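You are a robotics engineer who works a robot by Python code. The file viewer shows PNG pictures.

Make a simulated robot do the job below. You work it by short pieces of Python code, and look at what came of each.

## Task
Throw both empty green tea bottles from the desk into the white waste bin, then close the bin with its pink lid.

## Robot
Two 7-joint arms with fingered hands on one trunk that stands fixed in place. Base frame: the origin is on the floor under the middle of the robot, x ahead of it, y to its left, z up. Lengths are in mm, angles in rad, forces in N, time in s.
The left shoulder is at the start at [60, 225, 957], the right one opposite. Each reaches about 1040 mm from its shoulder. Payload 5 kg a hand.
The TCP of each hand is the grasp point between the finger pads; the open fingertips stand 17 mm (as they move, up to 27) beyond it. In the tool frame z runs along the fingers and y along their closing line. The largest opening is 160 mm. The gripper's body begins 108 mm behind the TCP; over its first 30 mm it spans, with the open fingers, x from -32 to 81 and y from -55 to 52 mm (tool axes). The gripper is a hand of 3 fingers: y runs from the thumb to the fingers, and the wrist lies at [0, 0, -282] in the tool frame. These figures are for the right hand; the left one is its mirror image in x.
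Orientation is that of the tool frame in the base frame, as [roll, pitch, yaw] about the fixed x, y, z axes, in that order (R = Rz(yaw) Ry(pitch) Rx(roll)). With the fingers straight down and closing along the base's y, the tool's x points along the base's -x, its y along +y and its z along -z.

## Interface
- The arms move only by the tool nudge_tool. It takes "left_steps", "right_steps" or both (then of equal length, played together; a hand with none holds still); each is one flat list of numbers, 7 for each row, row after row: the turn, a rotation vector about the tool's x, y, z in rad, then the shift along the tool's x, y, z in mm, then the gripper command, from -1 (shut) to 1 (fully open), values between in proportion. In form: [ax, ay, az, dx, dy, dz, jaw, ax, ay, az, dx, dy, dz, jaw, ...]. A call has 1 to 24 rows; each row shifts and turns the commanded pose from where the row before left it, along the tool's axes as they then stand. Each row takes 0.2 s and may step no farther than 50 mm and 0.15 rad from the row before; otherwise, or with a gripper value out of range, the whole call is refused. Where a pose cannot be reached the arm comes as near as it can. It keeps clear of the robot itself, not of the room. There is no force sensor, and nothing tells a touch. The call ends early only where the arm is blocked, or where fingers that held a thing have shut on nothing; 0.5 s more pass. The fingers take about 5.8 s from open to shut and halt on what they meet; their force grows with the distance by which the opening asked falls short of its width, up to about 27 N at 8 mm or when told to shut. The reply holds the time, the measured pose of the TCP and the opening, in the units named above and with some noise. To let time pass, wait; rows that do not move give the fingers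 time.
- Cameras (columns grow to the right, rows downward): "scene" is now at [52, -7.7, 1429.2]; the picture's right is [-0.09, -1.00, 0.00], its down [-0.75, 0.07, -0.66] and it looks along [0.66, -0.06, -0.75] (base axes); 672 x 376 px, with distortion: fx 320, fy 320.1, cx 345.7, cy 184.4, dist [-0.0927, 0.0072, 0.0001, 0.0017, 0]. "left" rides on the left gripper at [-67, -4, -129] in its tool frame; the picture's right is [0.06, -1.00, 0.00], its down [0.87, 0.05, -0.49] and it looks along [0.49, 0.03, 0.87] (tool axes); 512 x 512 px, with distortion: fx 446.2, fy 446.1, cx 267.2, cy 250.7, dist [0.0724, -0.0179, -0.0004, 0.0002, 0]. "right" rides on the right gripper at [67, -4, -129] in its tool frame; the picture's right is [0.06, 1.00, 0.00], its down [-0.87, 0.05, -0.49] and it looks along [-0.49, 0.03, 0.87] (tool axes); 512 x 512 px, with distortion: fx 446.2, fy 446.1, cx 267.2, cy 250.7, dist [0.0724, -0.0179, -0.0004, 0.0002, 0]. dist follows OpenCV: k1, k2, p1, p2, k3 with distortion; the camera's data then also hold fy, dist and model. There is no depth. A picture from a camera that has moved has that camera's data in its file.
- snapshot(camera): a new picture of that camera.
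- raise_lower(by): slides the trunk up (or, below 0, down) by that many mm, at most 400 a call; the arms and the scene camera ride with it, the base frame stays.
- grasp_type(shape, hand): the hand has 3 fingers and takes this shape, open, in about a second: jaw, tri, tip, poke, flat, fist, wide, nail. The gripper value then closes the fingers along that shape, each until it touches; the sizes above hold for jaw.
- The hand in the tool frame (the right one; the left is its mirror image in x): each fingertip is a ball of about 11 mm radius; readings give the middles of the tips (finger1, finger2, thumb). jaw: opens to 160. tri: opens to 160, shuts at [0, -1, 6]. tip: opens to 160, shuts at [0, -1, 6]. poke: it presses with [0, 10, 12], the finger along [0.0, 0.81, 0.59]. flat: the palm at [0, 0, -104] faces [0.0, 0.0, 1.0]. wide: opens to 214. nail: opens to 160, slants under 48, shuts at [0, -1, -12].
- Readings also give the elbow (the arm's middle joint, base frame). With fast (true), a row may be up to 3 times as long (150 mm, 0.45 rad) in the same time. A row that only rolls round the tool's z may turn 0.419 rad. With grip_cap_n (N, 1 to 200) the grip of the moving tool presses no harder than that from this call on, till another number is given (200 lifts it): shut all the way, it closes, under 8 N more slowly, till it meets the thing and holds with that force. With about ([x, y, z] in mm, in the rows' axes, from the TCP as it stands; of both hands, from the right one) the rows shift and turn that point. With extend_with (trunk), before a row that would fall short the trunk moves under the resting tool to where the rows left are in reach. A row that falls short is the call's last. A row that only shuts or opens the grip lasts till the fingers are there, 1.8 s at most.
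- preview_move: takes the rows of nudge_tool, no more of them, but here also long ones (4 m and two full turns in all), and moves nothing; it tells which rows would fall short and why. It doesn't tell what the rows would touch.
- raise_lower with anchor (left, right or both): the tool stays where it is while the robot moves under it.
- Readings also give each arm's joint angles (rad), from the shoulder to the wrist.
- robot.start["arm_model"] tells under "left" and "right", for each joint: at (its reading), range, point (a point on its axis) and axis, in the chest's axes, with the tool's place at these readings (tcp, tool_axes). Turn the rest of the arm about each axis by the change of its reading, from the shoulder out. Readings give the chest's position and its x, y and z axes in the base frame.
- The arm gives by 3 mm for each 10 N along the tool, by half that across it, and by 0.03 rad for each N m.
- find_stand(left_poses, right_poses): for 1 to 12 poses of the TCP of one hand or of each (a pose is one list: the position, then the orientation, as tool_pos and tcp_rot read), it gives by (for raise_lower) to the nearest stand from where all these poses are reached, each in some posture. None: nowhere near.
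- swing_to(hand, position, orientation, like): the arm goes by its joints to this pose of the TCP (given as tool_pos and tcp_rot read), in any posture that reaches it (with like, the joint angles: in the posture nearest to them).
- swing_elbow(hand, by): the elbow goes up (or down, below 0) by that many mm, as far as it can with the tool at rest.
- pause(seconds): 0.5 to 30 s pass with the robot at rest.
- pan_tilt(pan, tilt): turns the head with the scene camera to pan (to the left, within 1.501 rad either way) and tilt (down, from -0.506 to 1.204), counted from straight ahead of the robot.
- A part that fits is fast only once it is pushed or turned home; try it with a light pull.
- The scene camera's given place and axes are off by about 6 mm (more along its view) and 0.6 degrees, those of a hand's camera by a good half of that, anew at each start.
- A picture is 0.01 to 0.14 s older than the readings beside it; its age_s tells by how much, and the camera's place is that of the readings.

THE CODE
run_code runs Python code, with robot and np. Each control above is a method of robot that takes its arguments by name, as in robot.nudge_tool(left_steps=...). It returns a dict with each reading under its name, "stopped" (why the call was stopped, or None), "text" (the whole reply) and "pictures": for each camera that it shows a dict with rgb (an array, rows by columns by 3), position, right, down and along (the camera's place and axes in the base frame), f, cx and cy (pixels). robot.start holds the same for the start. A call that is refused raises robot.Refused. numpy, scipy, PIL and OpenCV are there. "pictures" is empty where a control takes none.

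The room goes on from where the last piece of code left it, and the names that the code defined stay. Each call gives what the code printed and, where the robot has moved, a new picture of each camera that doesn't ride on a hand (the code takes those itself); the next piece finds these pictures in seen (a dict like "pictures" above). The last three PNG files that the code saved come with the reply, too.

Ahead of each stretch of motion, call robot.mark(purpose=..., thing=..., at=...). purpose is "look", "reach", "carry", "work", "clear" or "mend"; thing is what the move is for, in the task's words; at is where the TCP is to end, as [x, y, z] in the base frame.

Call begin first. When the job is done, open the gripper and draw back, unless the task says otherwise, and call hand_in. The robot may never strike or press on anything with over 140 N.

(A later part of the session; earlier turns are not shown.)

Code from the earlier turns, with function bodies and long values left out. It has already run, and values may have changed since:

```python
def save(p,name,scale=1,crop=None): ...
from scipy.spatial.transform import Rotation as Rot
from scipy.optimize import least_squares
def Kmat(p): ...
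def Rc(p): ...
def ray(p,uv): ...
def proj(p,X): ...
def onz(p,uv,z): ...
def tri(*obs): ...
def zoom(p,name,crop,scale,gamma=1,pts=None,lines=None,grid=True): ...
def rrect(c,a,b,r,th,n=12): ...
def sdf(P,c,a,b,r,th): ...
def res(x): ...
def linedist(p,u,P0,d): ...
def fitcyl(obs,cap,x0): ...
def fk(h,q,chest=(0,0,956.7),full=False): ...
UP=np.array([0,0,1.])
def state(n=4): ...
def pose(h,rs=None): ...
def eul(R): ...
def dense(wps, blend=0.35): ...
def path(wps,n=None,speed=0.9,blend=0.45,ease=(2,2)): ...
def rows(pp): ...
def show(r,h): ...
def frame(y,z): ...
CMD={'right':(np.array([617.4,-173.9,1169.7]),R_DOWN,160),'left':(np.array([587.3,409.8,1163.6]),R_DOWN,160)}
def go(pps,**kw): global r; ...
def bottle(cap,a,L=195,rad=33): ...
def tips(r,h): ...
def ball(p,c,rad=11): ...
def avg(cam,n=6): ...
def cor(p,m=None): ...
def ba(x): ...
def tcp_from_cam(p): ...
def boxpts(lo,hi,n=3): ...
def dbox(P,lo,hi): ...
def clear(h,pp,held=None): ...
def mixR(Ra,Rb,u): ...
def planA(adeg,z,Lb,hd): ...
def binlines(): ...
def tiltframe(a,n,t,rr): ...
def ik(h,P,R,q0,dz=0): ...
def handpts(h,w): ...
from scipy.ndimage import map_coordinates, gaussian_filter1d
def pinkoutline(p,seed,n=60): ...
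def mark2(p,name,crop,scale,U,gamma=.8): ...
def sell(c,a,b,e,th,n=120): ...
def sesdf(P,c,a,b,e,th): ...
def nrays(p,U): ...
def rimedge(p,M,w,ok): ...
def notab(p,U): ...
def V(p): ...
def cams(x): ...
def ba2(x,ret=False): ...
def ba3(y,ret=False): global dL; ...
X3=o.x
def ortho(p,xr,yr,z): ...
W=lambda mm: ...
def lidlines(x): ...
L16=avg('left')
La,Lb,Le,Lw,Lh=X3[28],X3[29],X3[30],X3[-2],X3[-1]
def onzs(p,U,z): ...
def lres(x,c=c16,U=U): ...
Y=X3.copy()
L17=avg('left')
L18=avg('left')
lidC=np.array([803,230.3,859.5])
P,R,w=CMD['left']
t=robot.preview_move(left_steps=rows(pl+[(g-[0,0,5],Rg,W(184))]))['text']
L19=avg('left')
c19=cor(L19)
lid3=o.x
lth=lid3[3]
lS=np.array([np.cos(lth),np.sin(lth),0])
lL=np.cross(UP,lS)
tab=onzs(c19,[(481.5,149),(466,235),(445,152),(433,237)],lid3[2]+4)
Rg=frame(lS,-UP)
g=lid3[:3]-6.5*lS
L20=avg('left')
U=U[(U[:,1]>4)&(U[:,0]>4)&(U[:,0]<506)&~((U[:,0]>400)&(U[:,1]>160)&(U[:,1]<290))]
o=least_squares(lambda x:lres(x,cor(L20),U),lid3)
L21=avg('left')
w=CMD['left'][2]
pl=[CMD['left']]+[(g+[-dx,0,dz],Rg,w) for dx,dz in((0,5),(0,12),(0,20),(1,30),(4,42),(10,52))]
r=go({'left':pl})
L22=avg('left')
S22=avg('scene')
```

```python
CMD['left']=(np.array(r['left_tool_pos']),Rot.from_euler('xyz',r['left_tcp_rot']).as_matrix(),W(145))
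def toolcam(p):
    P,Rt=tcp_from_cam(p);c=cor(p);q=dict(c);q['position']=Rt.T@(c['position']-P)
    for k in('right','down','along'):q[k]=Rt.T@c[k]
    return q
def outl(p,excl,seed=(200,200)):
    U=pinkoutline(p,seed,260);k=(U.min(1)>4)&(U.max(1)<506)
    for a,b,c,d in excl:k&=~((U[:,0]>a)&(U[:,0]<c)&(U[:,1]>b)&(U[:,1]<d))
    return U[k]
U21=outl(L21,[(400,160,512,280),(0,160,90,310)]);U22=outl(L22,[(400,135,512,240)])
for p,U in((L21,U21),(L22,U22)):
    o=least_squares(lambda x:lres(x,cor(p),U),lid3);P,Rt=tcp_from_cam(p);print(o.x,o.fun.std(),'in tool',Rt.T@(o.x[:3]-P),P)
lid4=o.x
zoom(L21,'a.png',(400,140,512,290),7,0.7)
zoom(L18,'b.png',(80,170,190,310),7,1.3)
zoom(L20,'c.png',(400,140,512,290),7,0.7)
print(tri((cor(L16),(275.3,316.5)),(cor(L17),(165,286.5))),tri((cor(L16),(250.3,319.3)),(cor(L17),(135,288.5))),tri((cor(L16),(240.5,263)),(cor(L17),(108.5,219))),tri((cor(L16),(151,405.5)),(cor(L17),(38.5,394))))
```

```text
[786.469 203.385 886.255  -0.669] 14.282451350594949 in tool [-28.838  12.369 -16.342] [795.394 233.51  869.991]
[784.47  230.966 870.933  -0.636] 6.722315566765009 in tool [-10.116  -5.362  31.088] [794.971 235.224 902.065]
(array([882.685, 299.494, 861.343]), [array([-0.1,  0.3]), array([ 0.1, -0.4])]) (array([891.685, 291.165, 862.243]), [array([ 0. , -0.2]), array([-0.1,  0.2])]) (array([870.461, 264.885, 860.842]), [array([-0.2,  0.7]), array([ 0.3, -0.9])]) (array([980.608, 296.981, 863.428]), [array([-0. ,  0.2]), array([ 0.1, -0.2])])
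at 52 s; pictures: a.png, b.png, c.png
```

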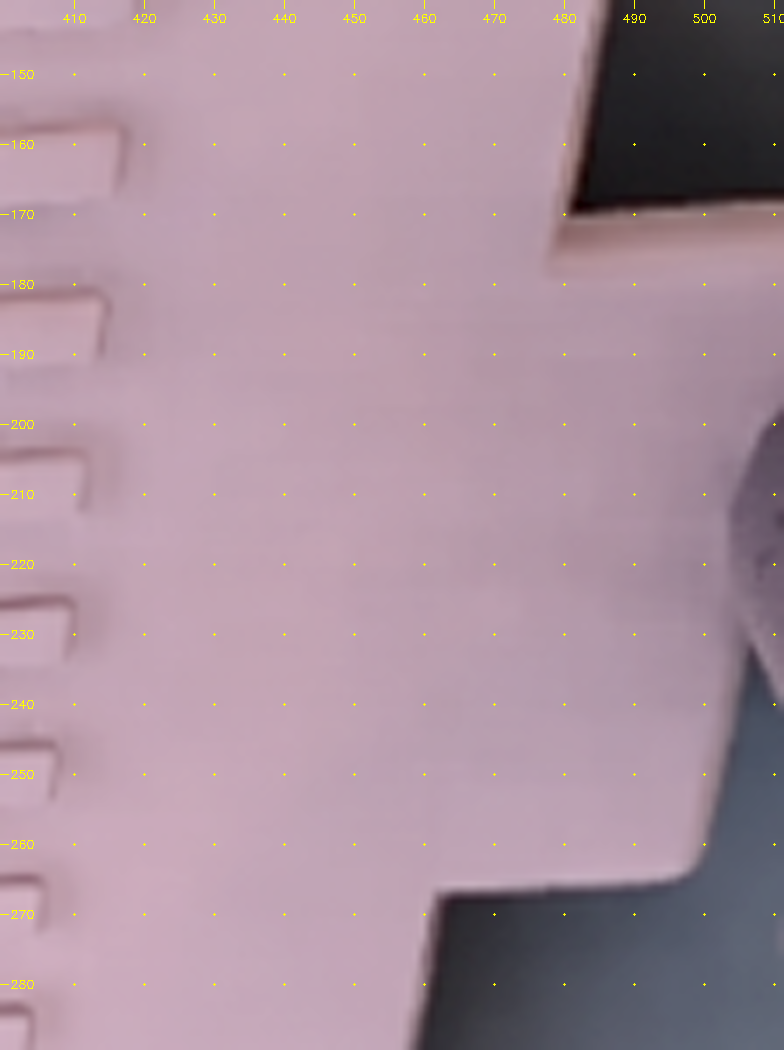

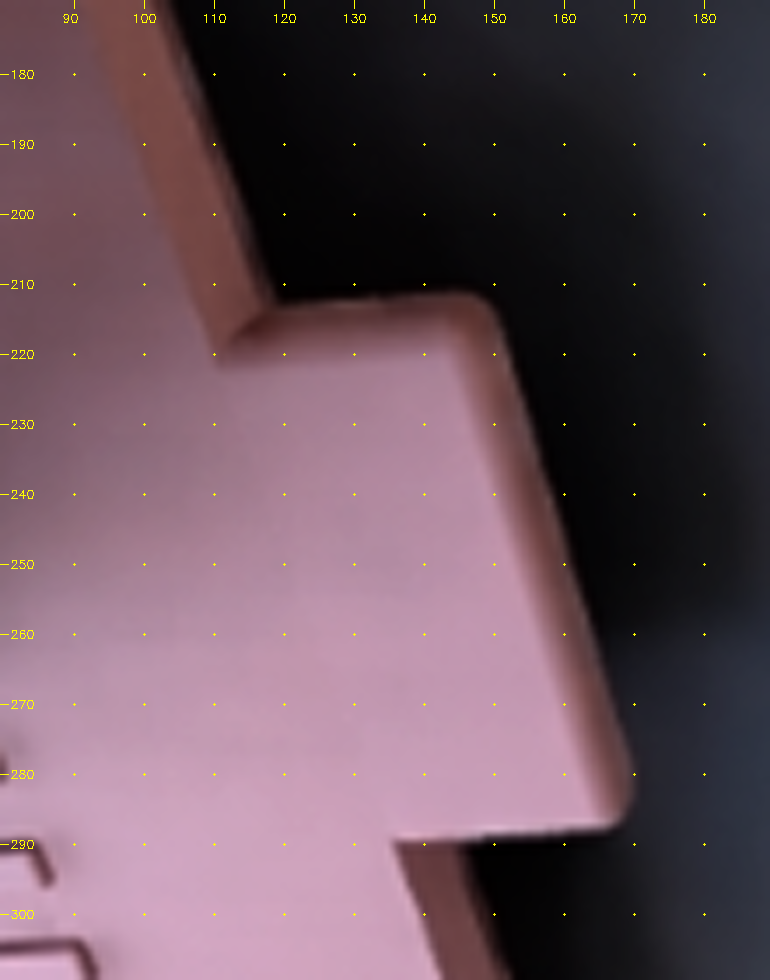

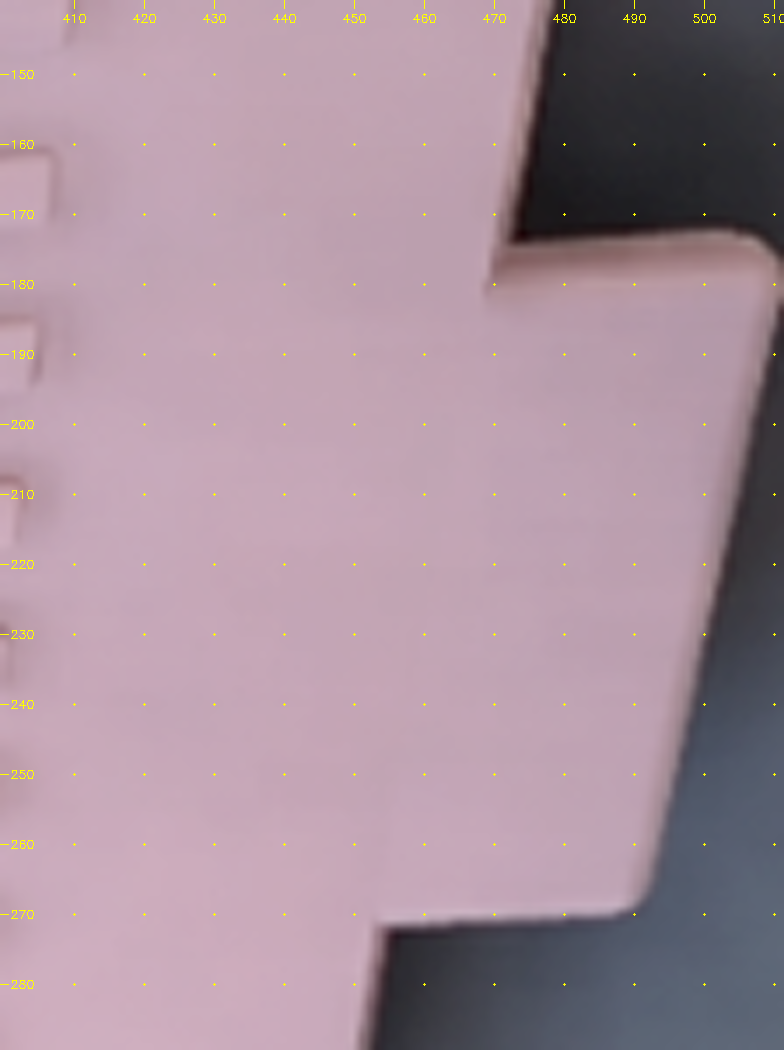

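```python
def lidedges(p,M,excl=(),w=12):
    c=proj(p,M);T=np.roll(c,-1,0)-np.roll(c,1,0);N=np.c_[T[:,1],-T[:,0]];N/=np.linalg.norm(N,axis=1)[:,None]
    ctr=proj(p,M.mean(0))[0];N*=np.sign(((c-ctr)*N).sum(1))[:,None]
    cc=(M-p['position'])@Rc(p).T;vis=(cc[:,2]>0)&(np.abs(cc[:,:2]).max(1)<cc[:,2]*1.1)
    g=p['rgb'].astype(float)[...,0];H,Wd=g.shape;out=[];ts=np.arange(-w,w+.01,.1)
    for i in np.where(vis)[0]:
        q=c[i]+ts[:,None]*N[i]
        if q.min()<1 or q[:,0].max()>Wd-2 or q[:,1].max()>H-2 or any(a<c[i,0]<e and b<c[i,1]<d for a,b,e,d in excl):continue
        d=np.gradient(map_coordinates(g,[q[:,1],q[:,0]],order=3));k=np.argmin(d)
        if 2<k<len(ts)-3 and d[k]<-1.5: out.append(q[k])
    return np.array(out)
def fitlid(p,x,excl,ws=(16,5)):
    for w in ws:
        U=lidedges(p,sell(x[:3],La,Lb,Le,x[3],160)[:-1],excl,w)
        o=least_squares(lambda x:lres(x,p,U),x,loss='soft_l1',f_scale=.3);x=o.x
    return x,len(U),o.fun.std()
print(fitlid(cor(L21),np.array([801,232,859.5,-.7]),[(400,160,512,280),(0,160,90,310)]))
lid4,*q=fitlid(cor(L22),np.array([796,236,859.5,-.7]),[(400,135,512,240)]);print(lid4,q)
g18=L18['rgb'].astype(float);br=g18[...,2]/(g18[...,0]+1)
for v in (30,90,150,210,270,330):
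    u0=int(142+v*1.05);seg=gaussian_filter1d(br[v,u0-20:u0+14],1);u=u0-20+np.argmin(np.gradient(seg));print(v,u,onz(cor(L18),(u,v),852.3))
```

```text
(array([799.026, 231.657, 860.038,  -0.698]), 38, np.float64(0.13142793095370758))
[795.813 238.401 859.971  -0.692] [97, np.float64(0.13262955067363852)]
30 169 [673.958 243.349 852.3  ]
90 230 [674.024 267.888 852.3  ]
150 293 [673.737 297.674 852.3  ]
210 358 [673.038 333.928 852.3  ]
270 421 [673.011 376.879 852.3  ]
330 486 [672.524 429.378 852.3  ]
at 52 s; pictures: none, as the robot has not moved
```

```python
lth=lid4[3];lS=np.array([np.cos(lth),np.sin(lth),0]);lL=np.cross(UP,lS)
Rg=frame(lS,-UP);p1=lid4[:3]+8*lL;p1[2]=893
robot.mark(purpose='mend',thing='pink lid',at=[706,240,885])
pl=path([CMD['left'],(p1,Rg,W(102))],n=7,ease=(1,2));pl=[pl[0]]+[(a,b,W(102)) for a,b,c in pl[1:]]
r=go({'left':pl});print(tips(r,'left'))
L23=avg('left');print(fitlid(cor(L23),lid4,[(340,135,512,512),(0,140,160,512)]))
zoom(cor(L23),'a.png',(0,0,512,512),2,0.8)
```

```text
None t 53.7 chest [-0.6, 0.4, 1108.0]
  left tool_pos [799.6, 244.4, 891.2]
  left tcp_rot [3.141, -0.001, 0.874]
  left grip_width 101.1
  left fingertips [[-14.7, 60.6, 6.6], [14.5, 61.5, 5.5], [0.1, -61.7, 5.7]]
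  left joint angles [0.007, 1.194, 0.044, 0.609, -0.887, 1.627, -1.086]
  left elbow [447.7, 263.4, 1213.7]
  err [-1.32  -0.159 -1.8  ] [ 0.    -0.001 -0.004]
[[836.648 194.238 884.621]
 [856.076 216.054 885.751]
 [752.353 284.076 885.464]]
(array([794.622, 237.505, 860.524,  -0.692]), 34, np.float64(0.1552384556944671))
at 54 s; pictures: scene, a.png
```

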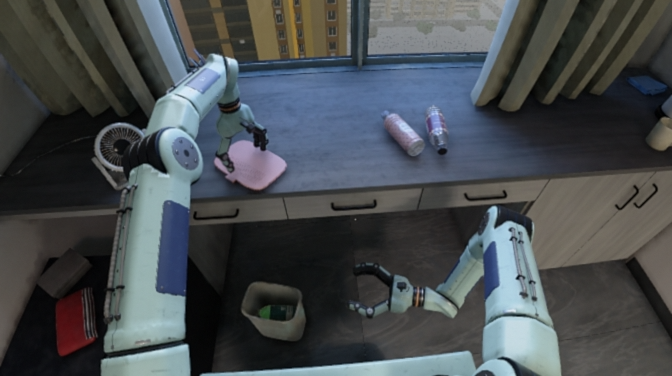

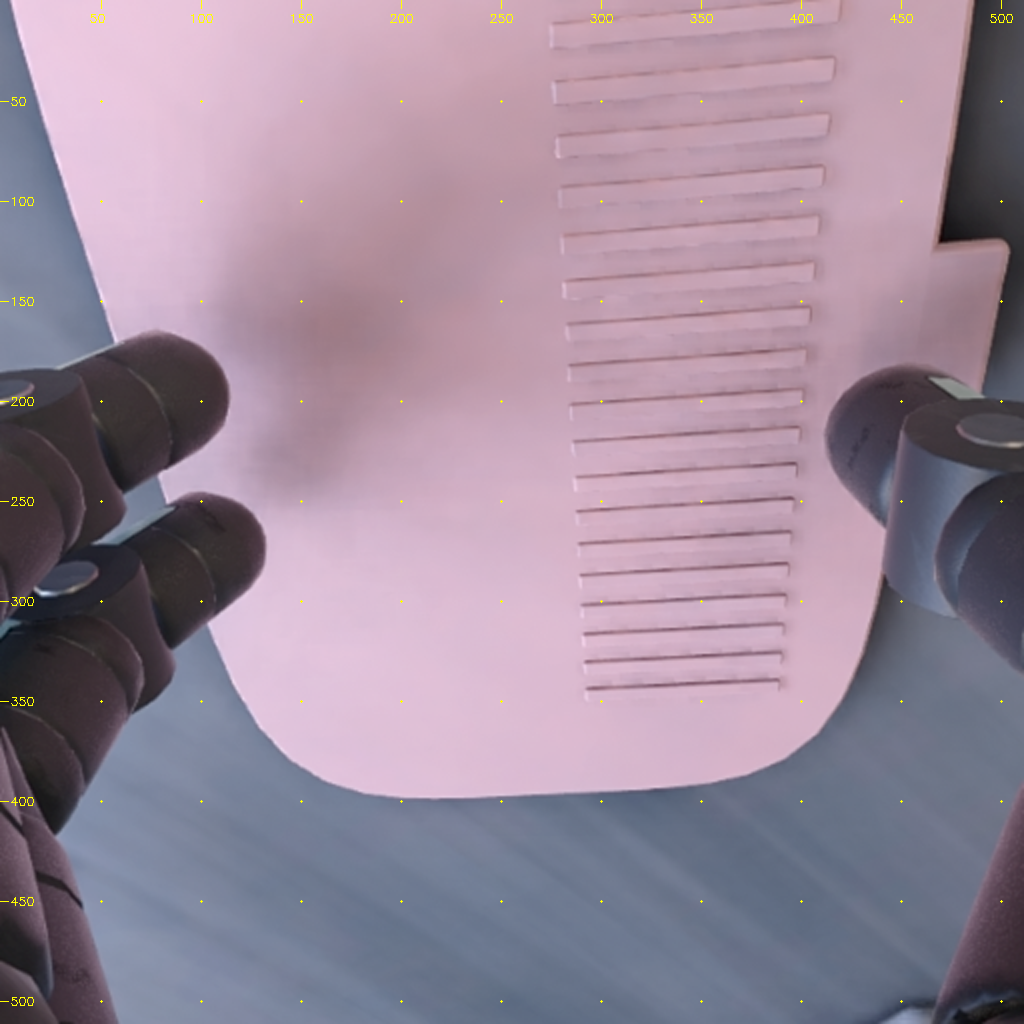

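```python
w=CMD['left'][2];p1b=p1.copy();p1b[2]=878.5
Ro=frame([0,-1,0],-UP);p2=np.array([673.7+25+8+1,236,878.5])
pl=path([CMD['left'],(p1b,Rg,w)],n=3,ease=(0,2))+path([(p1b,Rg,w),(p2,Ro,w)],n=12,ease=(3,3))[1:]
t=robot.preview_move(left_steps=rows(pl))['text'];print(t)
assert t.startswith('every row')
r=go({'left':pl});print(tips(r,'left'))
L24=avg('left');lid5,*q=fitlid(cor(L24),np.array([699,236,860,-np.pi/2]),[(340,110,512,512),(0,140,160,512)]);print(lid5,q,tcp_from_cam(L24)[0])
zoom(cor(L24),'a.png',(0,0,512,512),2,0.8,lines=[np.array([[673.7,y,852.3] for y in range(130,340,10)])])
```

```text
every row is in reach
left fingertips at the last pose, as now bent (base frame): [[692.0, 175.0, 871.0], [722.0, 175.0, 872.0], [707.0, 298.0, 873.0]]
None t 57.1 chest [-0.8, 0.6, 1108.0]
  left tool_pos [708.7, 234.8, 882.9]
  left tcp_rot [3.124, -0.002, 0.002]
  left grip_width 101.6
  left fingertips [[-15.0, 60.3, 6.6], [14.5, 61.5, 5.5], [0.2, -62.4, 5.2]]
  left joint angles [0.106, 0.888, 0.202, 1.293, -0.915, 1.239, -1.578]
  left elbow [393.8, 325.3, 1307.9]
  err [ 1.  -1.2  4.4] [-0.018 -0.002  0.002]
[[693.832 174.363 877.332]
 [723.332 173.242 878.512]
 [708.788 297.099 876.603]]
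Traceback (most recent call last):
  File "code41", line 16, in <lambda>
    o=least_squares(lambda x:lres(x,p,U),x,loss='soft_l1',f_scale=.3);x=o.x
                             ~~~~^^^^^^^
  File "code34", line 11, in lres
    return np.minimum(sesdf(onzs(c,U,x[2]),x[:3],La,Lb,Le,x[3]),sesdf(onzs(c,U,x[2]+Lh),x[:3],La-2*Lw,Lb-2*Lw,Le,x[3]))
                            ~~~~^^^^^^^^^^
  File "code34", line 7, in onzs
    d=nrays(p,U)@Rc(p);return p['position']+d*((z-p['position'][2])/d[:,2])[:,None]
      ~~~~~^^^^^
  File "code31", line 9, in nrays
    n=cv2.undistortPoints(np.array(U,float).reshape(-1,1,2),Kmat(p),np.array(p['dist'],float))[:,0];return np.c_[n,np.ones(len(n))]
      ~~~~~~~~~~~~~~~~~~~^^^^^^^^^^^^^^^^^^^^^^^^^^^^^^^^^^^^^^^^^^^^^^^^^^^^^^^^^^^^^^^^^^^^^
cv2.error: OpenCV(4.12.0) /io/opencv/modules/calib3d/src/undistort.dispatch.cpp:347: error: (-215:Assertion failed) CV_IS_MAT(_src) && CV_IS_MAT(_dst) && (_src->rows == 1 || _src->cols == 1) && (_dst->rows == 1 || _dst->cols == 1) && _src->cols + _src->rows - 1 == _dst->rows + _dst->cols - 1 && (CV_MAT_TYPE(_src->type) == CV_32FC2 || CV_MAT_TYPE(_src->type) == CV_64FC2) && (CV_MAT_TYPE(_dst->type) == CV_32FC2 || CV_MAT_TYPE(_dst->type) == CV_64FC2) in function 'cvUndistortPointsInternal'
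at 57 s; pictures: scene
```

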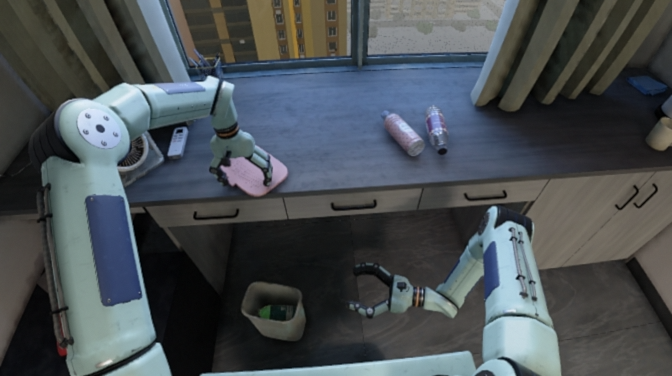

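```python
r24=r;S24=avg('scene')
zoom(cor(L24),'a.png',(0,0,512,512),2,0.8,lines=[np.array([[673.7,y,852.3] for y in range(130,340,10)])])
zoom(cor(S24),'b.png',(190,110,320,220),8,0.8,lines=[sell(lid4[:3],La,Lb,Le,lid4[3])])
print(onzs(cor(L24),[(256,256)],862))
```

```text
[[726.01  230.748 862.   ]]
at 57 s; pictures: a.png, b.png
```

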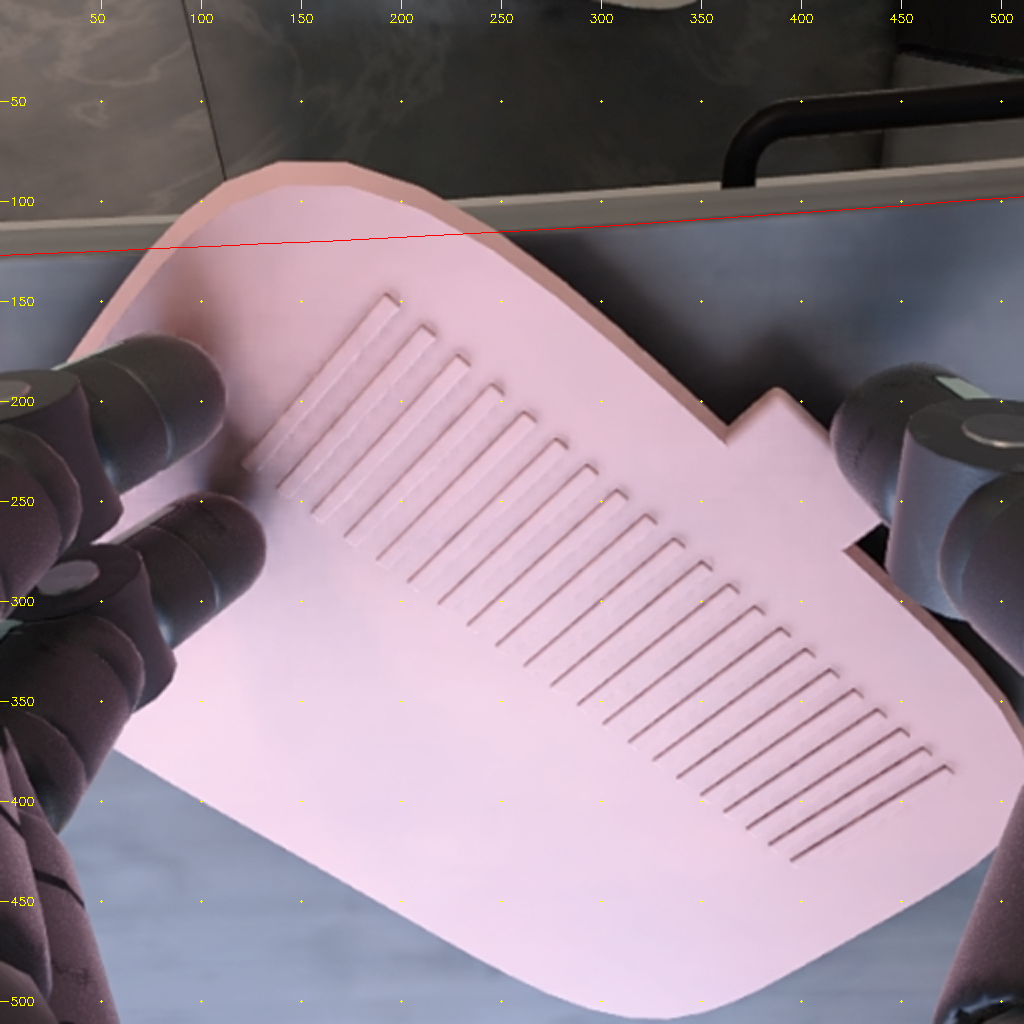

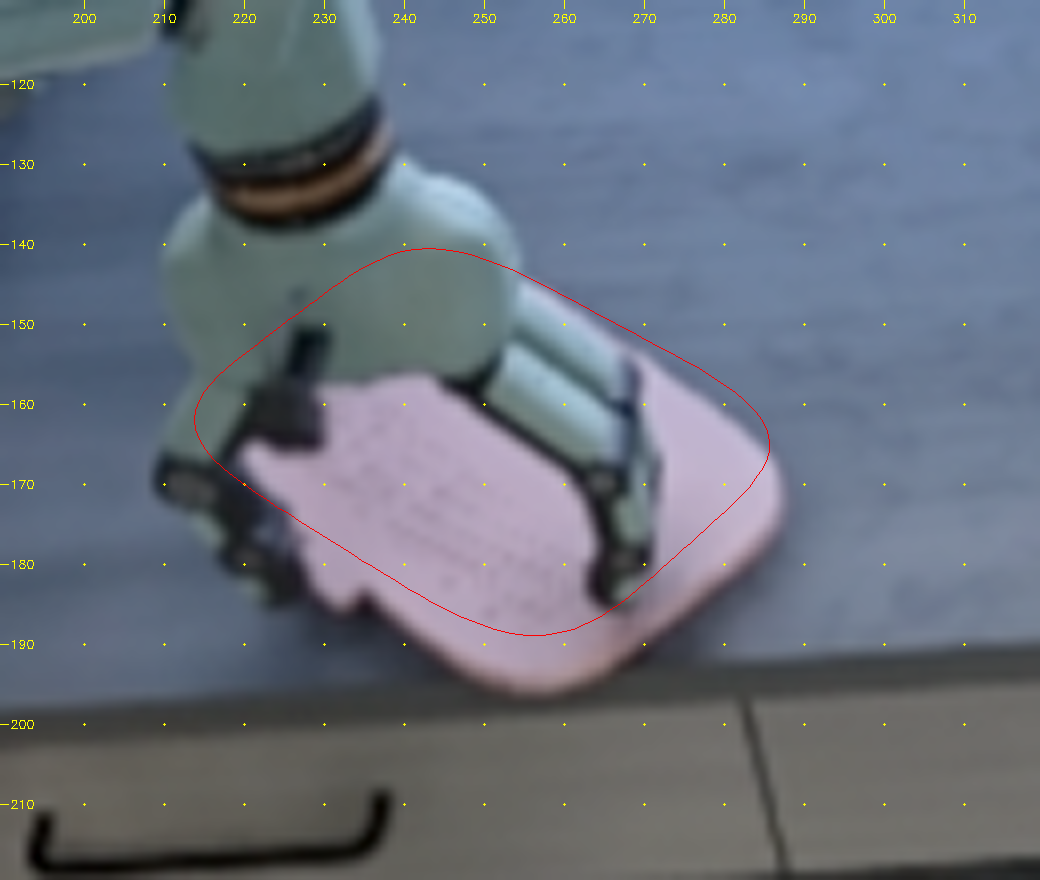

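```python
lid5,*q=fitlid(cor(L24),np.array([776,233,860,-.76]),[(350,170,512,330),(0,160,140,375)],ws=(25,10,4));print(lid5,q)
assert q[1]<.5
lth=lid5[3];lS=np.array([np.cos(lth),np.sin(lth),0]);lL=np.cross(UP,lS)
Rg=frame(lS,-UP);g=lid5[:3]-5*lS+4*lL;g[2]=870
P,R,w=CMD['left']
pl=[CMD['left'],(P+[0,0,8],R,w)]+[(a,b,W(182)) for a,b,c in path([(P+[0,0,8],R,w),(P+[4,0,24],R,w),(g+[0,0,20],Rg,w)],n=13,ease=(0,3))[1:]]
robot.mark(purpose='mend',thing='pink lid',at=g.tolist())
r=go({'left':pl});print(tips(r,'left'))
L25=avg('left');lid6,*q=fitlid(cor(L25),lid5,[(400,120,512,245),(0,250,40,340)]);print(lid6,q)
zoom(cor(L25),'a.png',(0,0,512,512),2,0.8)
```

```text
[775.003 229.415 859.512  -0.796] [35, np.float64(0.18436214705554582)]
None t 60.2 chest [-0.6, 0.5, 1108.1]
  left tool_pos [774.6, 236.7, 888.2]
  left tcp_rot [3.14, -0.003, 0.772]
  left grip_width 178.3
  left fingertips [[-15.3, 101.0, -0.6], [14.4, 102.6, 0.4], [0.2, -103.3, -1.1]]
  left joint angles [0.005, 1.07, 0.052, 0.883, -0.841, 1.45, -1.044]
  left elbow [430.3, 280.4, 1256.9]
  err [ 0.235  0.914 -1.8  ] [ 0.001 -0.003 -0.003]
[[834.089 153.658 888.915]
 [856.489 173.23  888.007]
 [702.681 310.855 889.136]]
[773.116 228.348 860.311  -0.804] [68, np.float64(0.18598952818686373)]
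at 60 s; pictures: scene, a.png
```

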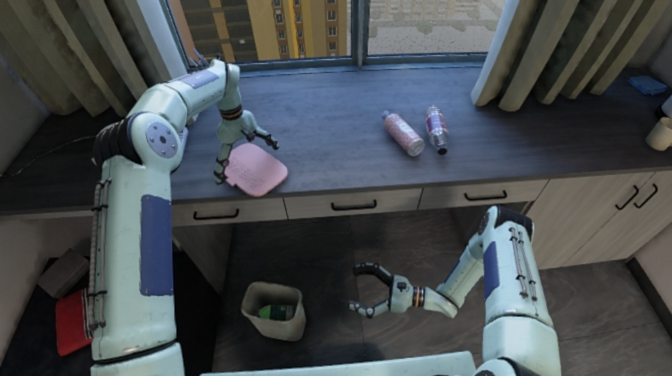

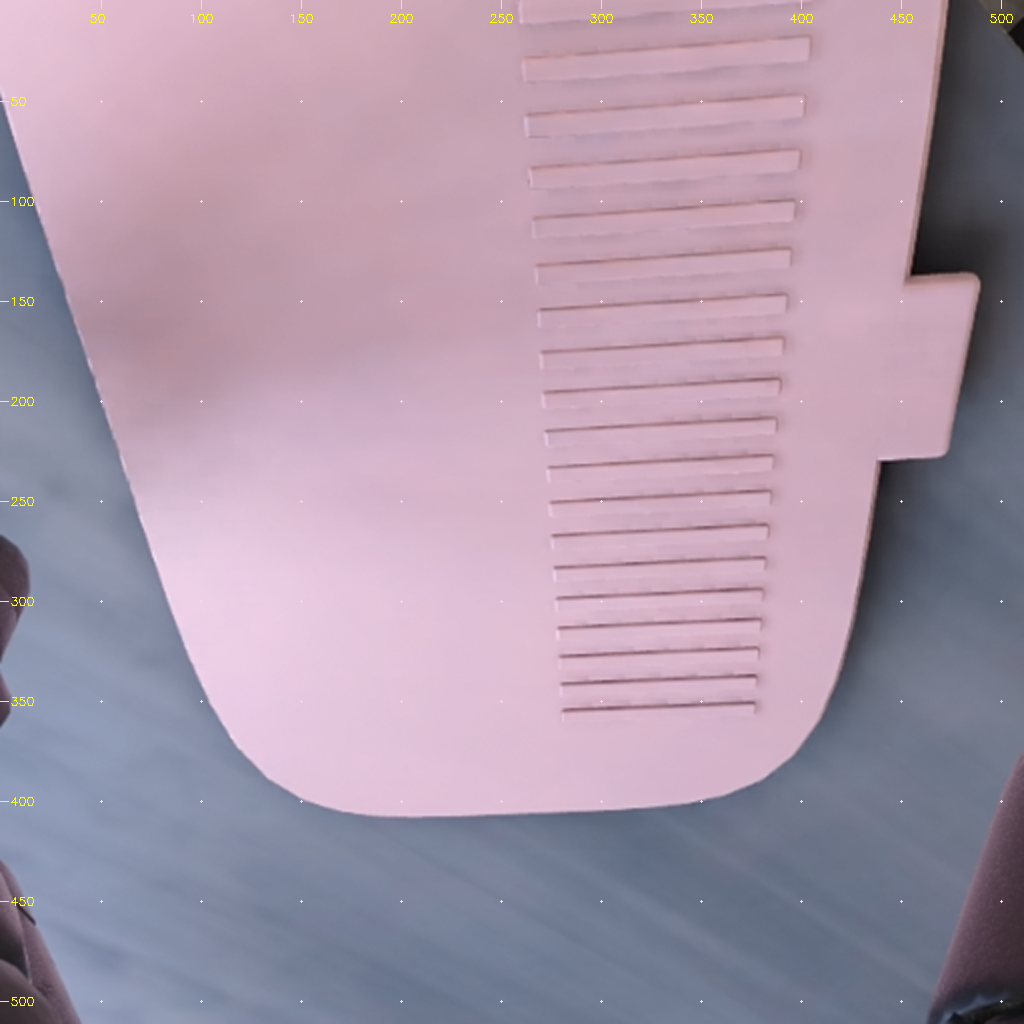

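```python
lth=-0.80;lS=np.array([np.cos(lth),np.sin(lth),0]);lL=np.cross(UP,lS)
Rg=frame(lS,-UP);g=(lid5[:3]+lid6[:3])/2-4.5*lS+2*lL;g[2]=869.5
pl=path([CMD['left'],(g,Rg,W(182))],n=3,ease=(0,2))
r=go({'left':pl+[(g,Rg,W(148))]},grip_cap_n=9);print(tips(r,'left'))
L26=avg('left');x,*q=fitlid(cor(L26),lid6,[(400,150,512,280),(0,160,90,310)]);P,Rt=tcp_from_cam(L26);print(x,q,Rt.T@(x[:3]-P))
if r['left_grip_width']>153:
    p2=np.array([673.7+26+2,240,869.5])
    pl=path([CMD['left'],(p2,Ro,W(148))],n=11,ease=(3,3))
    r=go({'left':pl});print(tips(r,'left'))
L27=avg('left')
zoom(cor(L27),'a.png',(0,0,512,512),2,0.8,lines=[np.array([[673.7,y,852.3] for y in range(130,340,10)])])
```

```text
None t 62.7 chest [-0.7, 0.4, 1108.1]
  left tool_pos [772.3, 233.1, 869.5]
  left tcp_rot [-3.141, -0.003, 0.772]
  left grip_width 156.6
  left fingertips [[-15.1, 87.0, 6.1], [14.8, 88.0, 5.7], [-0.1, -93.1, 3.7]]
  left joint angles [0.01, 1.084, 0.052, 0.911, -0.833, 1.401, -1.012]
  left elbow [435.0, 281.0, 1250.6]
  err [-0.059 -0.403  0.   ] [ 0.003 -0.002  0.001]
[[822.18  160.245 863.303]
 [844.301 180.385 863.792]
 [707.291 299.747 865.855]]
[773.215 231.476 859.805  -0.808] [35, np.float64(0.11352066524858398)] [-1.461  4.052  9.06 ]
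None t 65.2 chest [-0.6, 0.4, 1108.2]
  left tool_pos [700.5, 239.4, 869.6]
  left tcp_rot [-3.141, 0.004, -0.001]
  left grip_width 156.0
  left fingertips [[-15.4, 88.3, 5.6], [14.8, 88.0, 5.7], [-0.1, -93.1, 3.7]]
  left joint angles [0.115, 0.892, 0.202, 1.325, -0.937, 1.213, -1.55]
  left elbow [394.6, 329.9, 1305.0]
  err [-1.2 -0.6  0.1] [ 0.001  0.004 -0.001]
[[684.989 151.119 864.009]
 [715.189 151.389 863.789]
 [700.479 332.502 865.956]]
at 65 s; pictures: scene, a.png
```

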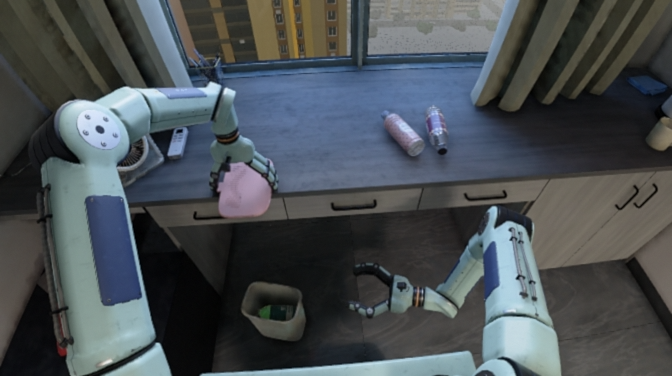

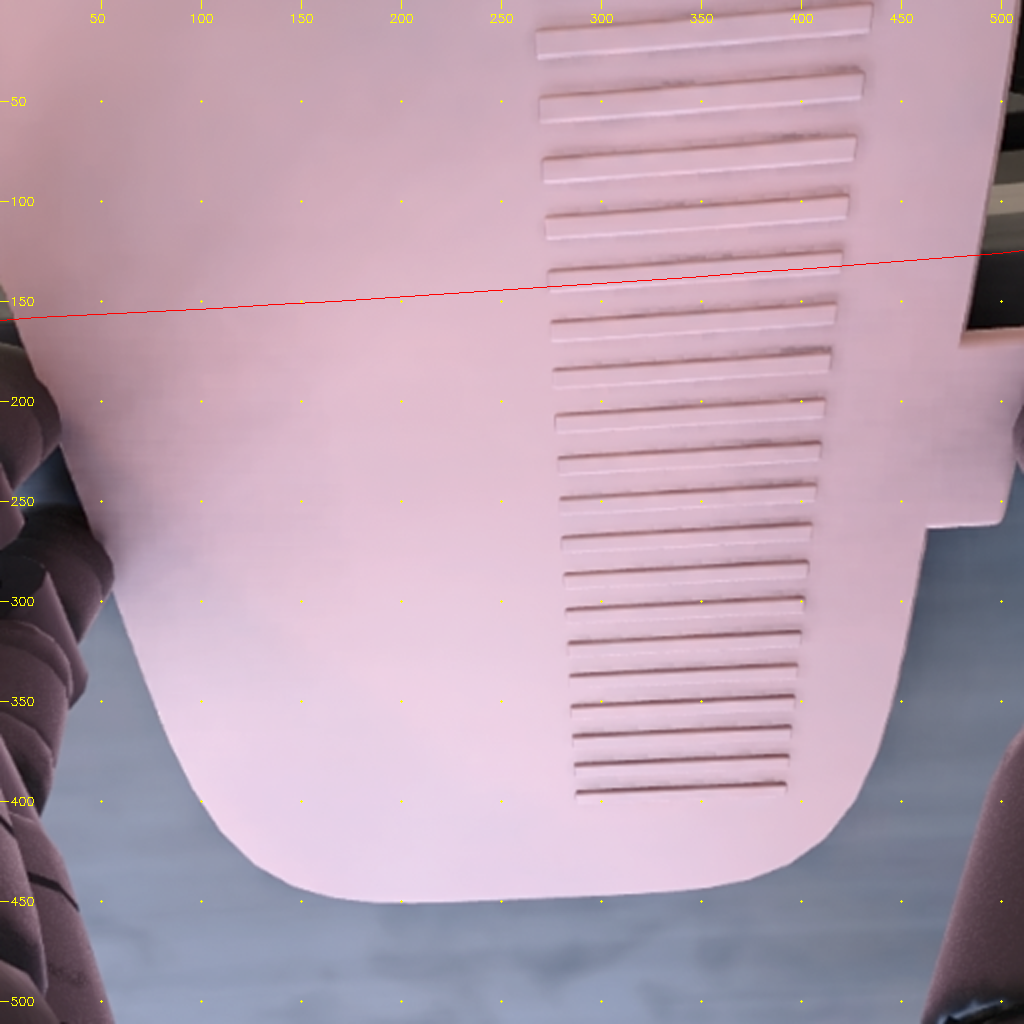

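```python
lid7,*q=fitlid(cor(L27),np.array([699,236,860,-np.pi/2]),[(400,0,512,280),(0,130,90,310)]);P,Rt=tcp_from_cam(L27);print(lid7,q,Rt.T@(lid7[:3]-P))
P,R,w=CMD['left'];wo=W(174)
g=np.array([645.5,236,861.5])
robot.mark(purpose='reach',thing='pink lid',at=g.tolist())
pl=[CMD['left']]+path([(P,R,wo),(np.array([645.5,237,869.5]),R,wo),(g,R,wo)],n=7,ease=(2,4))
r=go({'left':pl});print(tips(r,'left'))
L28=avg('left');lid8,*q=fitlid(cor(L28),lid7,[(400,290,512,380),(0,160,60,310)]);P,Rt=tcp_from_cam(L28);print(lid8,q,Rt.T@(lid8[:3]-P))
zoom(cor(L28),'a.png',(0,0,512,512),2,0.8)
if np.linalg.norm(lid8[:3]-lid7[:3])<5:
    r=go({'left':[CMD['left'],(g,R,W(125))]},grip_cap_n=22);print(tips(r,'left'))
    L29=avg('left');zoom(cor(L29),'b.png',(0,0,512,512),2,0.8)
```

```text
[699.863 237.276 859.742  -1.579] [29, np.float64(0.10337383136200236)] [-1.363  4.234  9.093]
None t 68.5 chest [-0.6, 0.5, 1108.2]
  left tool_pos [643.9, 235.7, 860.9]
  left tcp_rot [3.14, 0.001, 0.0]
  left grip_width 176.2
  left fingertips [[-15.2, 97.6, 1.8], [15.0, 96.8, 1.3], [-0.1, -98.0, 1.1]]
  left joint angles [0.131, 0.784, 0.201, 1.587, -0.927, 1.052, -1.401]
  left elbow [369.1, 344.5, 1335.5]
  err [-1.6 -0.3 -0.6] [-0.002  0.001  0.   ]
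[[628.698 138.097 859.271]
 [658.899 138.898 859.739]
 [643.799 333.698 859.644]]
[700.225 236.524 859.112  -1.578] [94, np.float64(0.16585591801785796)] [55.491 -0.006  1.142]
None t 70.2 chest [-0.5, 0.5, 1108.2]
  left tool_pos [644.0, 235.7, 860.7]
  left tcp_rot [3.138, 0.003, 0.0]
  left grip_width 140.6
  left fingertips [[-14.9, 76.4, 7.5], [14.7, 78.8, 5.6], [-0.6, -85.7, 4.7]]
  left joint angles [0.131, 0.784, 0.201, 1.585, -0.927, 1.054, -1.403]
  left elbow [369.1, 344.5, 1335.5]
  err [-1.5 -0.3 -0.8] [-0.004  0.003  0.   ]
[[629.078 159.274 853.519]
 [658.684 156.88  855.339]
 [643.385 321.383 855.694]]
at 70 s; pictures: scene, a.png, b.png
```

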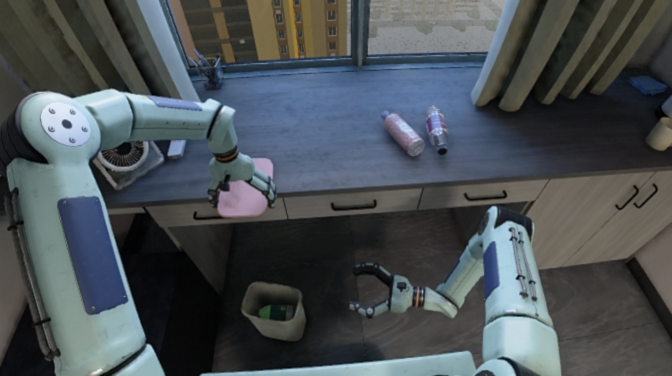

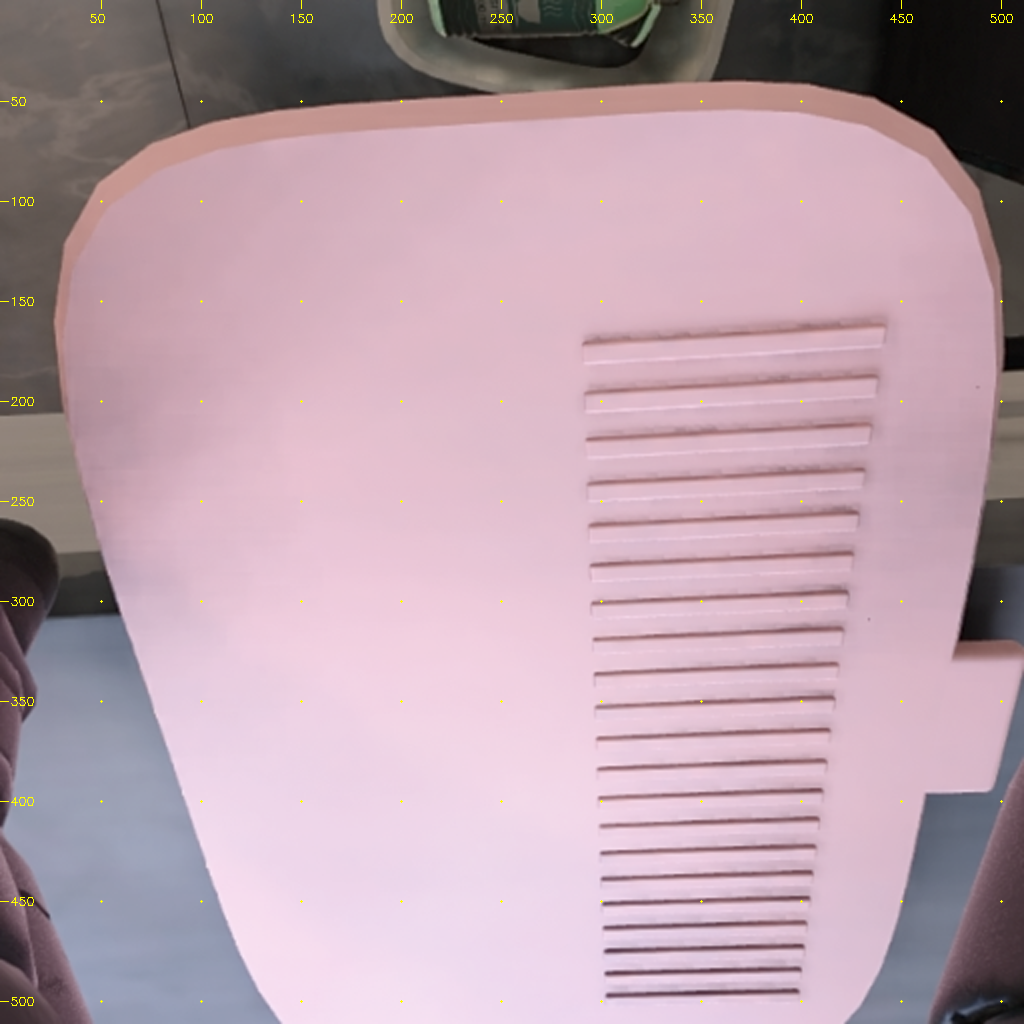

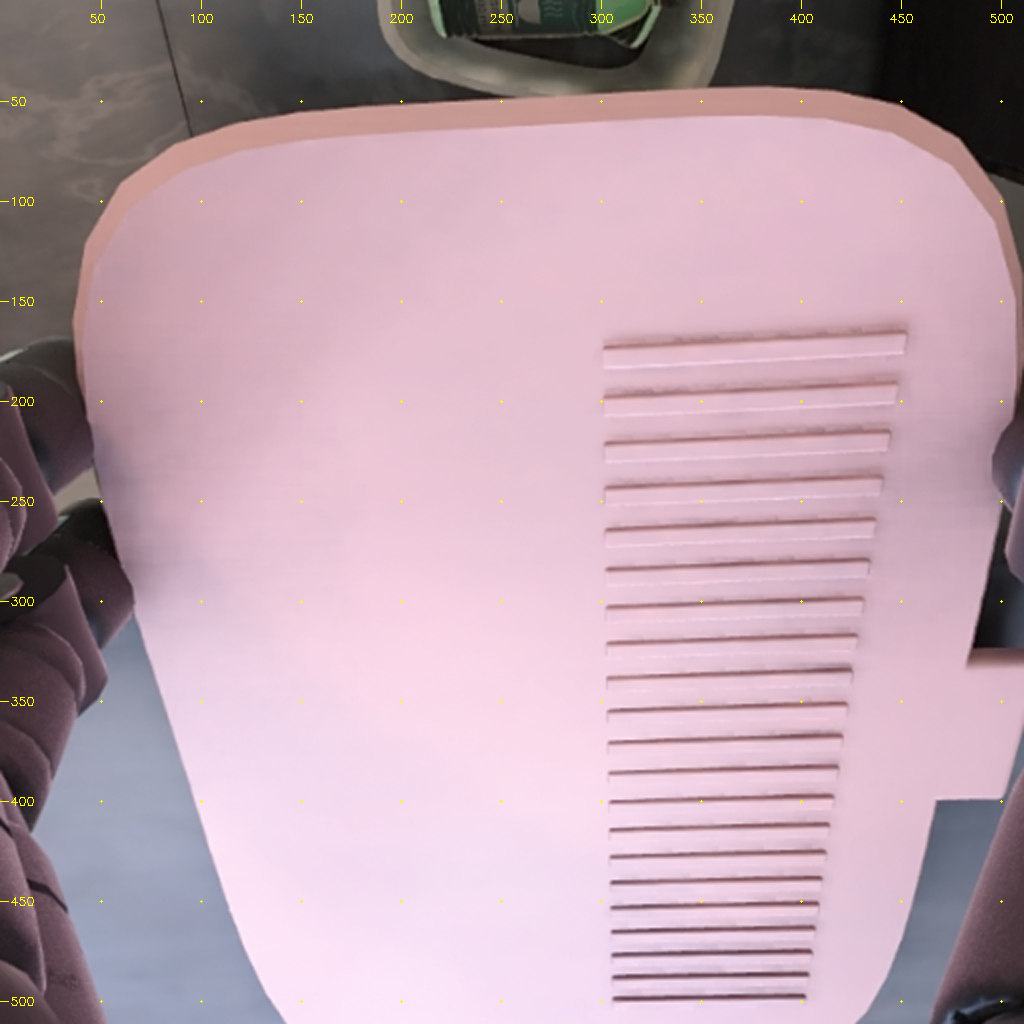

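```python
robot.mark(purpose='carry',thing='pink lid',at=[554,201,308])
P,R,w=CMD['left']
pl=[CMD['left']]+[(g+[0,0,dz],R,w) for dz in(4,10,17,23,27)]
r=go({'left':pl});r30=r
L30=avg('left');S30=avg('scene')
zoom(cor(L30),'a.png',(0,0,512,512),2,0.8)
```

```text
None t 71.7 chest [-0.4, 0.5, 1108.2]
  left tool_pos [643.9, 236.7, 887.3]
  left tcp_rot [3.138, 0.003, 0.0]
  left grip_width 140.1
  left fingertips [[-14.9, 76.4, 7.5], [14.7, 78.8, 5.6], [-0.6, -85.7, 4.7]]
  left joint angles [0.122, 0.745, 0.209, 1.578, -0.918, 1.108, -1.438]
  left elbow [361.1, 342.7, 1350.5]
  err [-1.6  0.7 -1.2] [-0.004  0.003  0.   ]
at 72 s; pictures: scene, a.png
```

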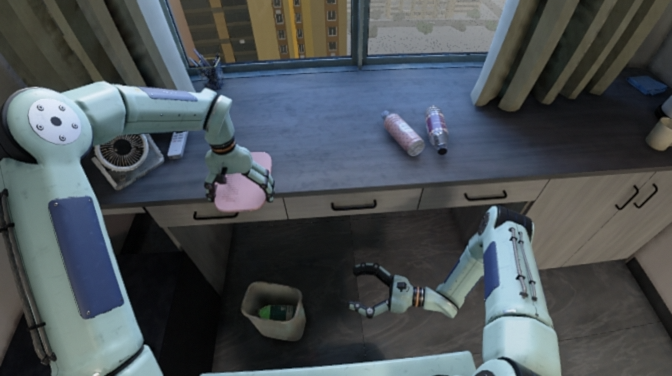

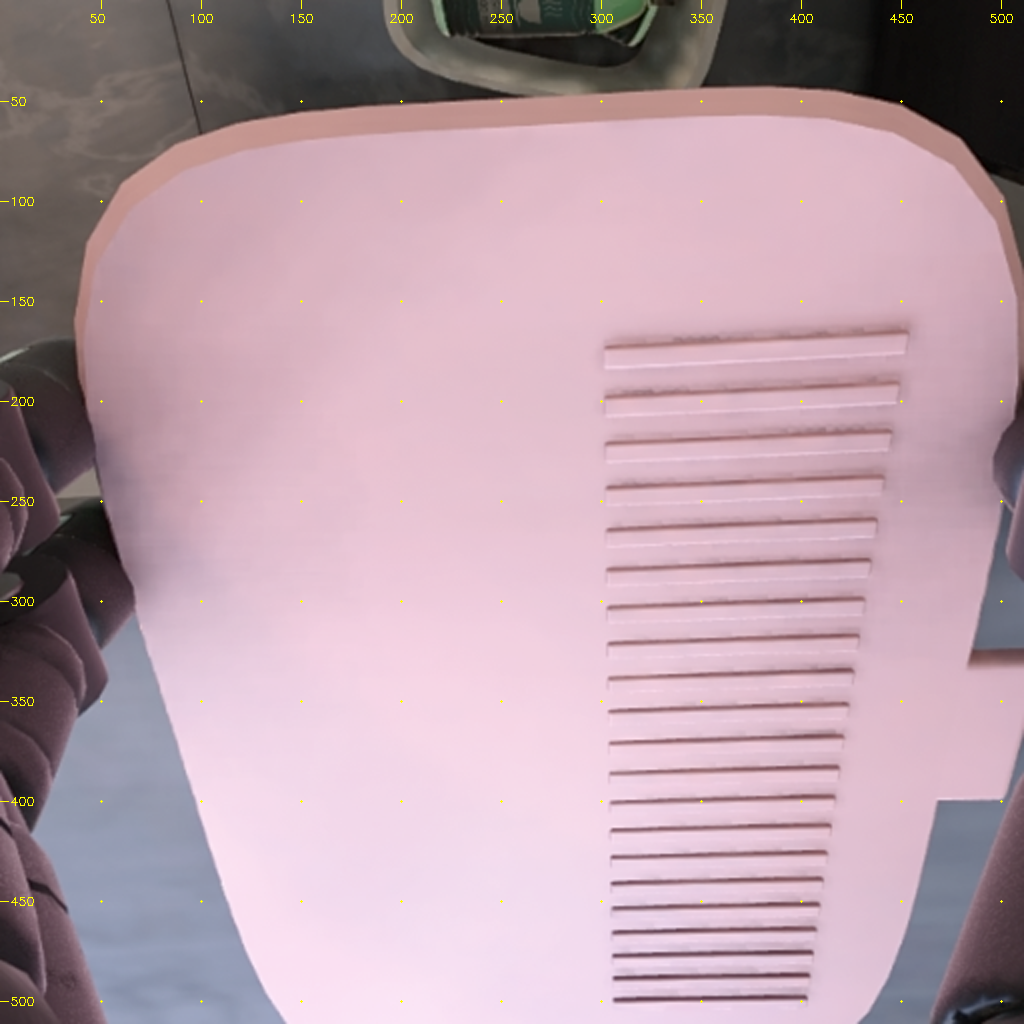

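```python
EX=[(400,310,512,410),(0,160,90,310),(480,190,512,290)]
T=[]
for p,z in((L29,859.5),(L30,886)):
    x,*q=fitlid(cor(p),np.array([701,239,z,-1.57]),EX);P,Rt=tcp_from_cam(p);T.append(np.r_[Rt.T@(x[:3]-P),x[3]-np.arctan2(Rt[1,1],Rt[0,1])]);print(x,q,T[-1])
T=np.mean(T,0)
BIN=X3[18:21].copy();th=X3[24];Sv=np.array([np.cos(th),np.sin(th),0]);Lv=np.cross(UP,Sv)
Rp=frame([np.cos(th-T[3]),np.sin(th-T[3]),0],-UP);seat=BIN-Rp@T[:3];print(seat)
heldL=boxpts([-60,-92,-5],[172,75,10])
P,R,w=CMD['left']
pl=path([CMD['left'],(np.array([470,205,905.]),mixR(R,Rp,.6),w),(np.array([490,200,680.]),Rp,w),(seat+[0,0,150],Rp,w),(seat+[0,0,60],Rp,w)],n=24,ease=(4,3))
c=clear('left',[(a,b,140) for a,b,c in pl[6:]],heldL);print(c,[clear('left',[(a,b,140)],heldL)[0][0] for a,b,c in pl])
t=robot.preview_move(left_steps=rows(pl[:24]+[(seat,Rp,w)]))['text'];print(t)
```

```text
[700.904 238.797 859.312  -1.586] [82, np.float64(0.14950238435267843)] [56.107 -2.231  0.715 -0.017]
[700.169 238.909 885.962  -1.584] [81, np.float64(0.0902987256700925)] [56.105 -2.365  0.516 -0.016]
[554.68  200.86  298.284]
(array([ 17., 179., 193.]), array([ 3, 16, 18])) [np.float64(22.0), np.float64(22.0), np.float64(24.0), np.float64(29.0), np.float64(33.0), np.float64(36.0), np.float64(38.0), np.float64(38.0), np.float64(29.0), np.float64(17.0), np.float64(28.0), np.float64(39.0), np.float64(47.0), np.float64(53.0), np.float64(55.0), np.float64(55.0), np.float64(60.0), np.float64(56.0), np.float64(52.0), np.float64(68.0), np.float64(60.0), np.float64(56.0), np.float64(56.0), np.float64(56.0), np.float64(56.0)]
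every row is in reach
left fingertips at the last pose, as now bent (base frame): [[624.0, 170.0, 291.0], [634.0, 199.0, 292.0], [469.0, 221.0, 293.0]]
at 72 s; pictures: scene
```

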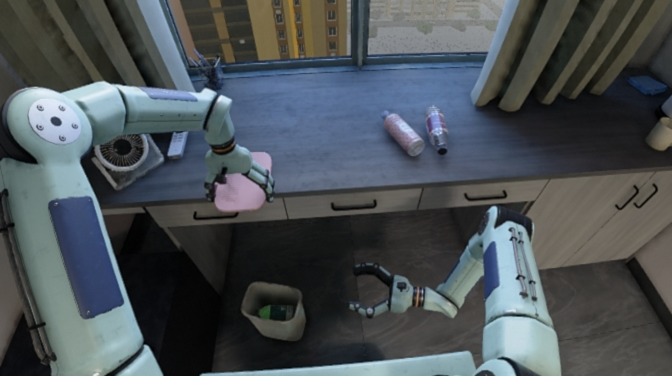

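```python
pl=path([CMD['left'],(np.array([452,205,925.]),mixR(R,Rp,.75),w),(np.array([490,200,680.]),Rp,w),(seat+[0,0,150],Rp,w),(seat+[0,0,60],Rp,w)],n=24,ease=(3,3))
c=[clear('left',[(a,b,140)],heldL)[0][0] for a,b,c in pl];print(np.array(c));ro=np.array(rows(pl)).reshape(-1,7);print(np.linalg.norm(ro[:,:3],axis=1).max(),np.linalg.norm(ro[:,3:6],axis=1).max())
t=robot.preview_move(left_steps=rows(pl))['text'];print(t)
assert t.startswith('every row') and min(c[4:])>30
robot.mark(purpose='carry',thing='pink lid',at=(seat+[0,0,10]).tolist())
r=go({'left':pl});r31=r
L31=avg('left');S31=avg('scene');R31=avg('right')
def binl(): return [sell(X3[18:21],*X3[21:25])]
def heldl(P,R): return [sell(P+R@T[:3],La,Lb,Le,np.arctan2(R[1,1],R[0,1])+T[3])]
zoom(cor(L31),'a.png',(0,0,512,512),2,0.8,lines=binl())
zoom(cor(R31),'b.png',(160,170,360,390),5,0.8,lines=binl()+heldl(*CMD['left'][:2]))
```

```text
[22. 23. 26. 33. 40. 45. 50. 54. 52. 51. 53. 61. 64. 65. 64. 60. 61. 61.
 51. 65. 61. 56. 56. 56. 56.]
0.13079447524148252 43.598158413827555
every row is in reach
left fingertips at the last pose, as now bent (base frame): [[624.0, 170.0, 350.0], [633.0, 199.0, 351.0], [469.0, 221.0, 353.0]]
None t 77.0 chest [-0.6, 0.4, 1108.4]
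  left tool_pos [553.2, 203.8, 356.8]
  left tcp_rot [-3.138, 0.001, 1.346]
  left grip_width 139.2
  left fingertips [[-14.9, 76.4, 7.5], [15.3, 78.7, 7.1], [0.0, -87.2, 5.0]]
  left joint angles [0.187, 1.77, -0.138, 1.124, -0.925, 0.328, 0.354]
  left elbow [437.6, 255.5, 973.3]
  err [-1.48   2.94  -1.484] [-0.     0.004 -0.002]
at 77 s; pictures: scene, a.png, b.png
```

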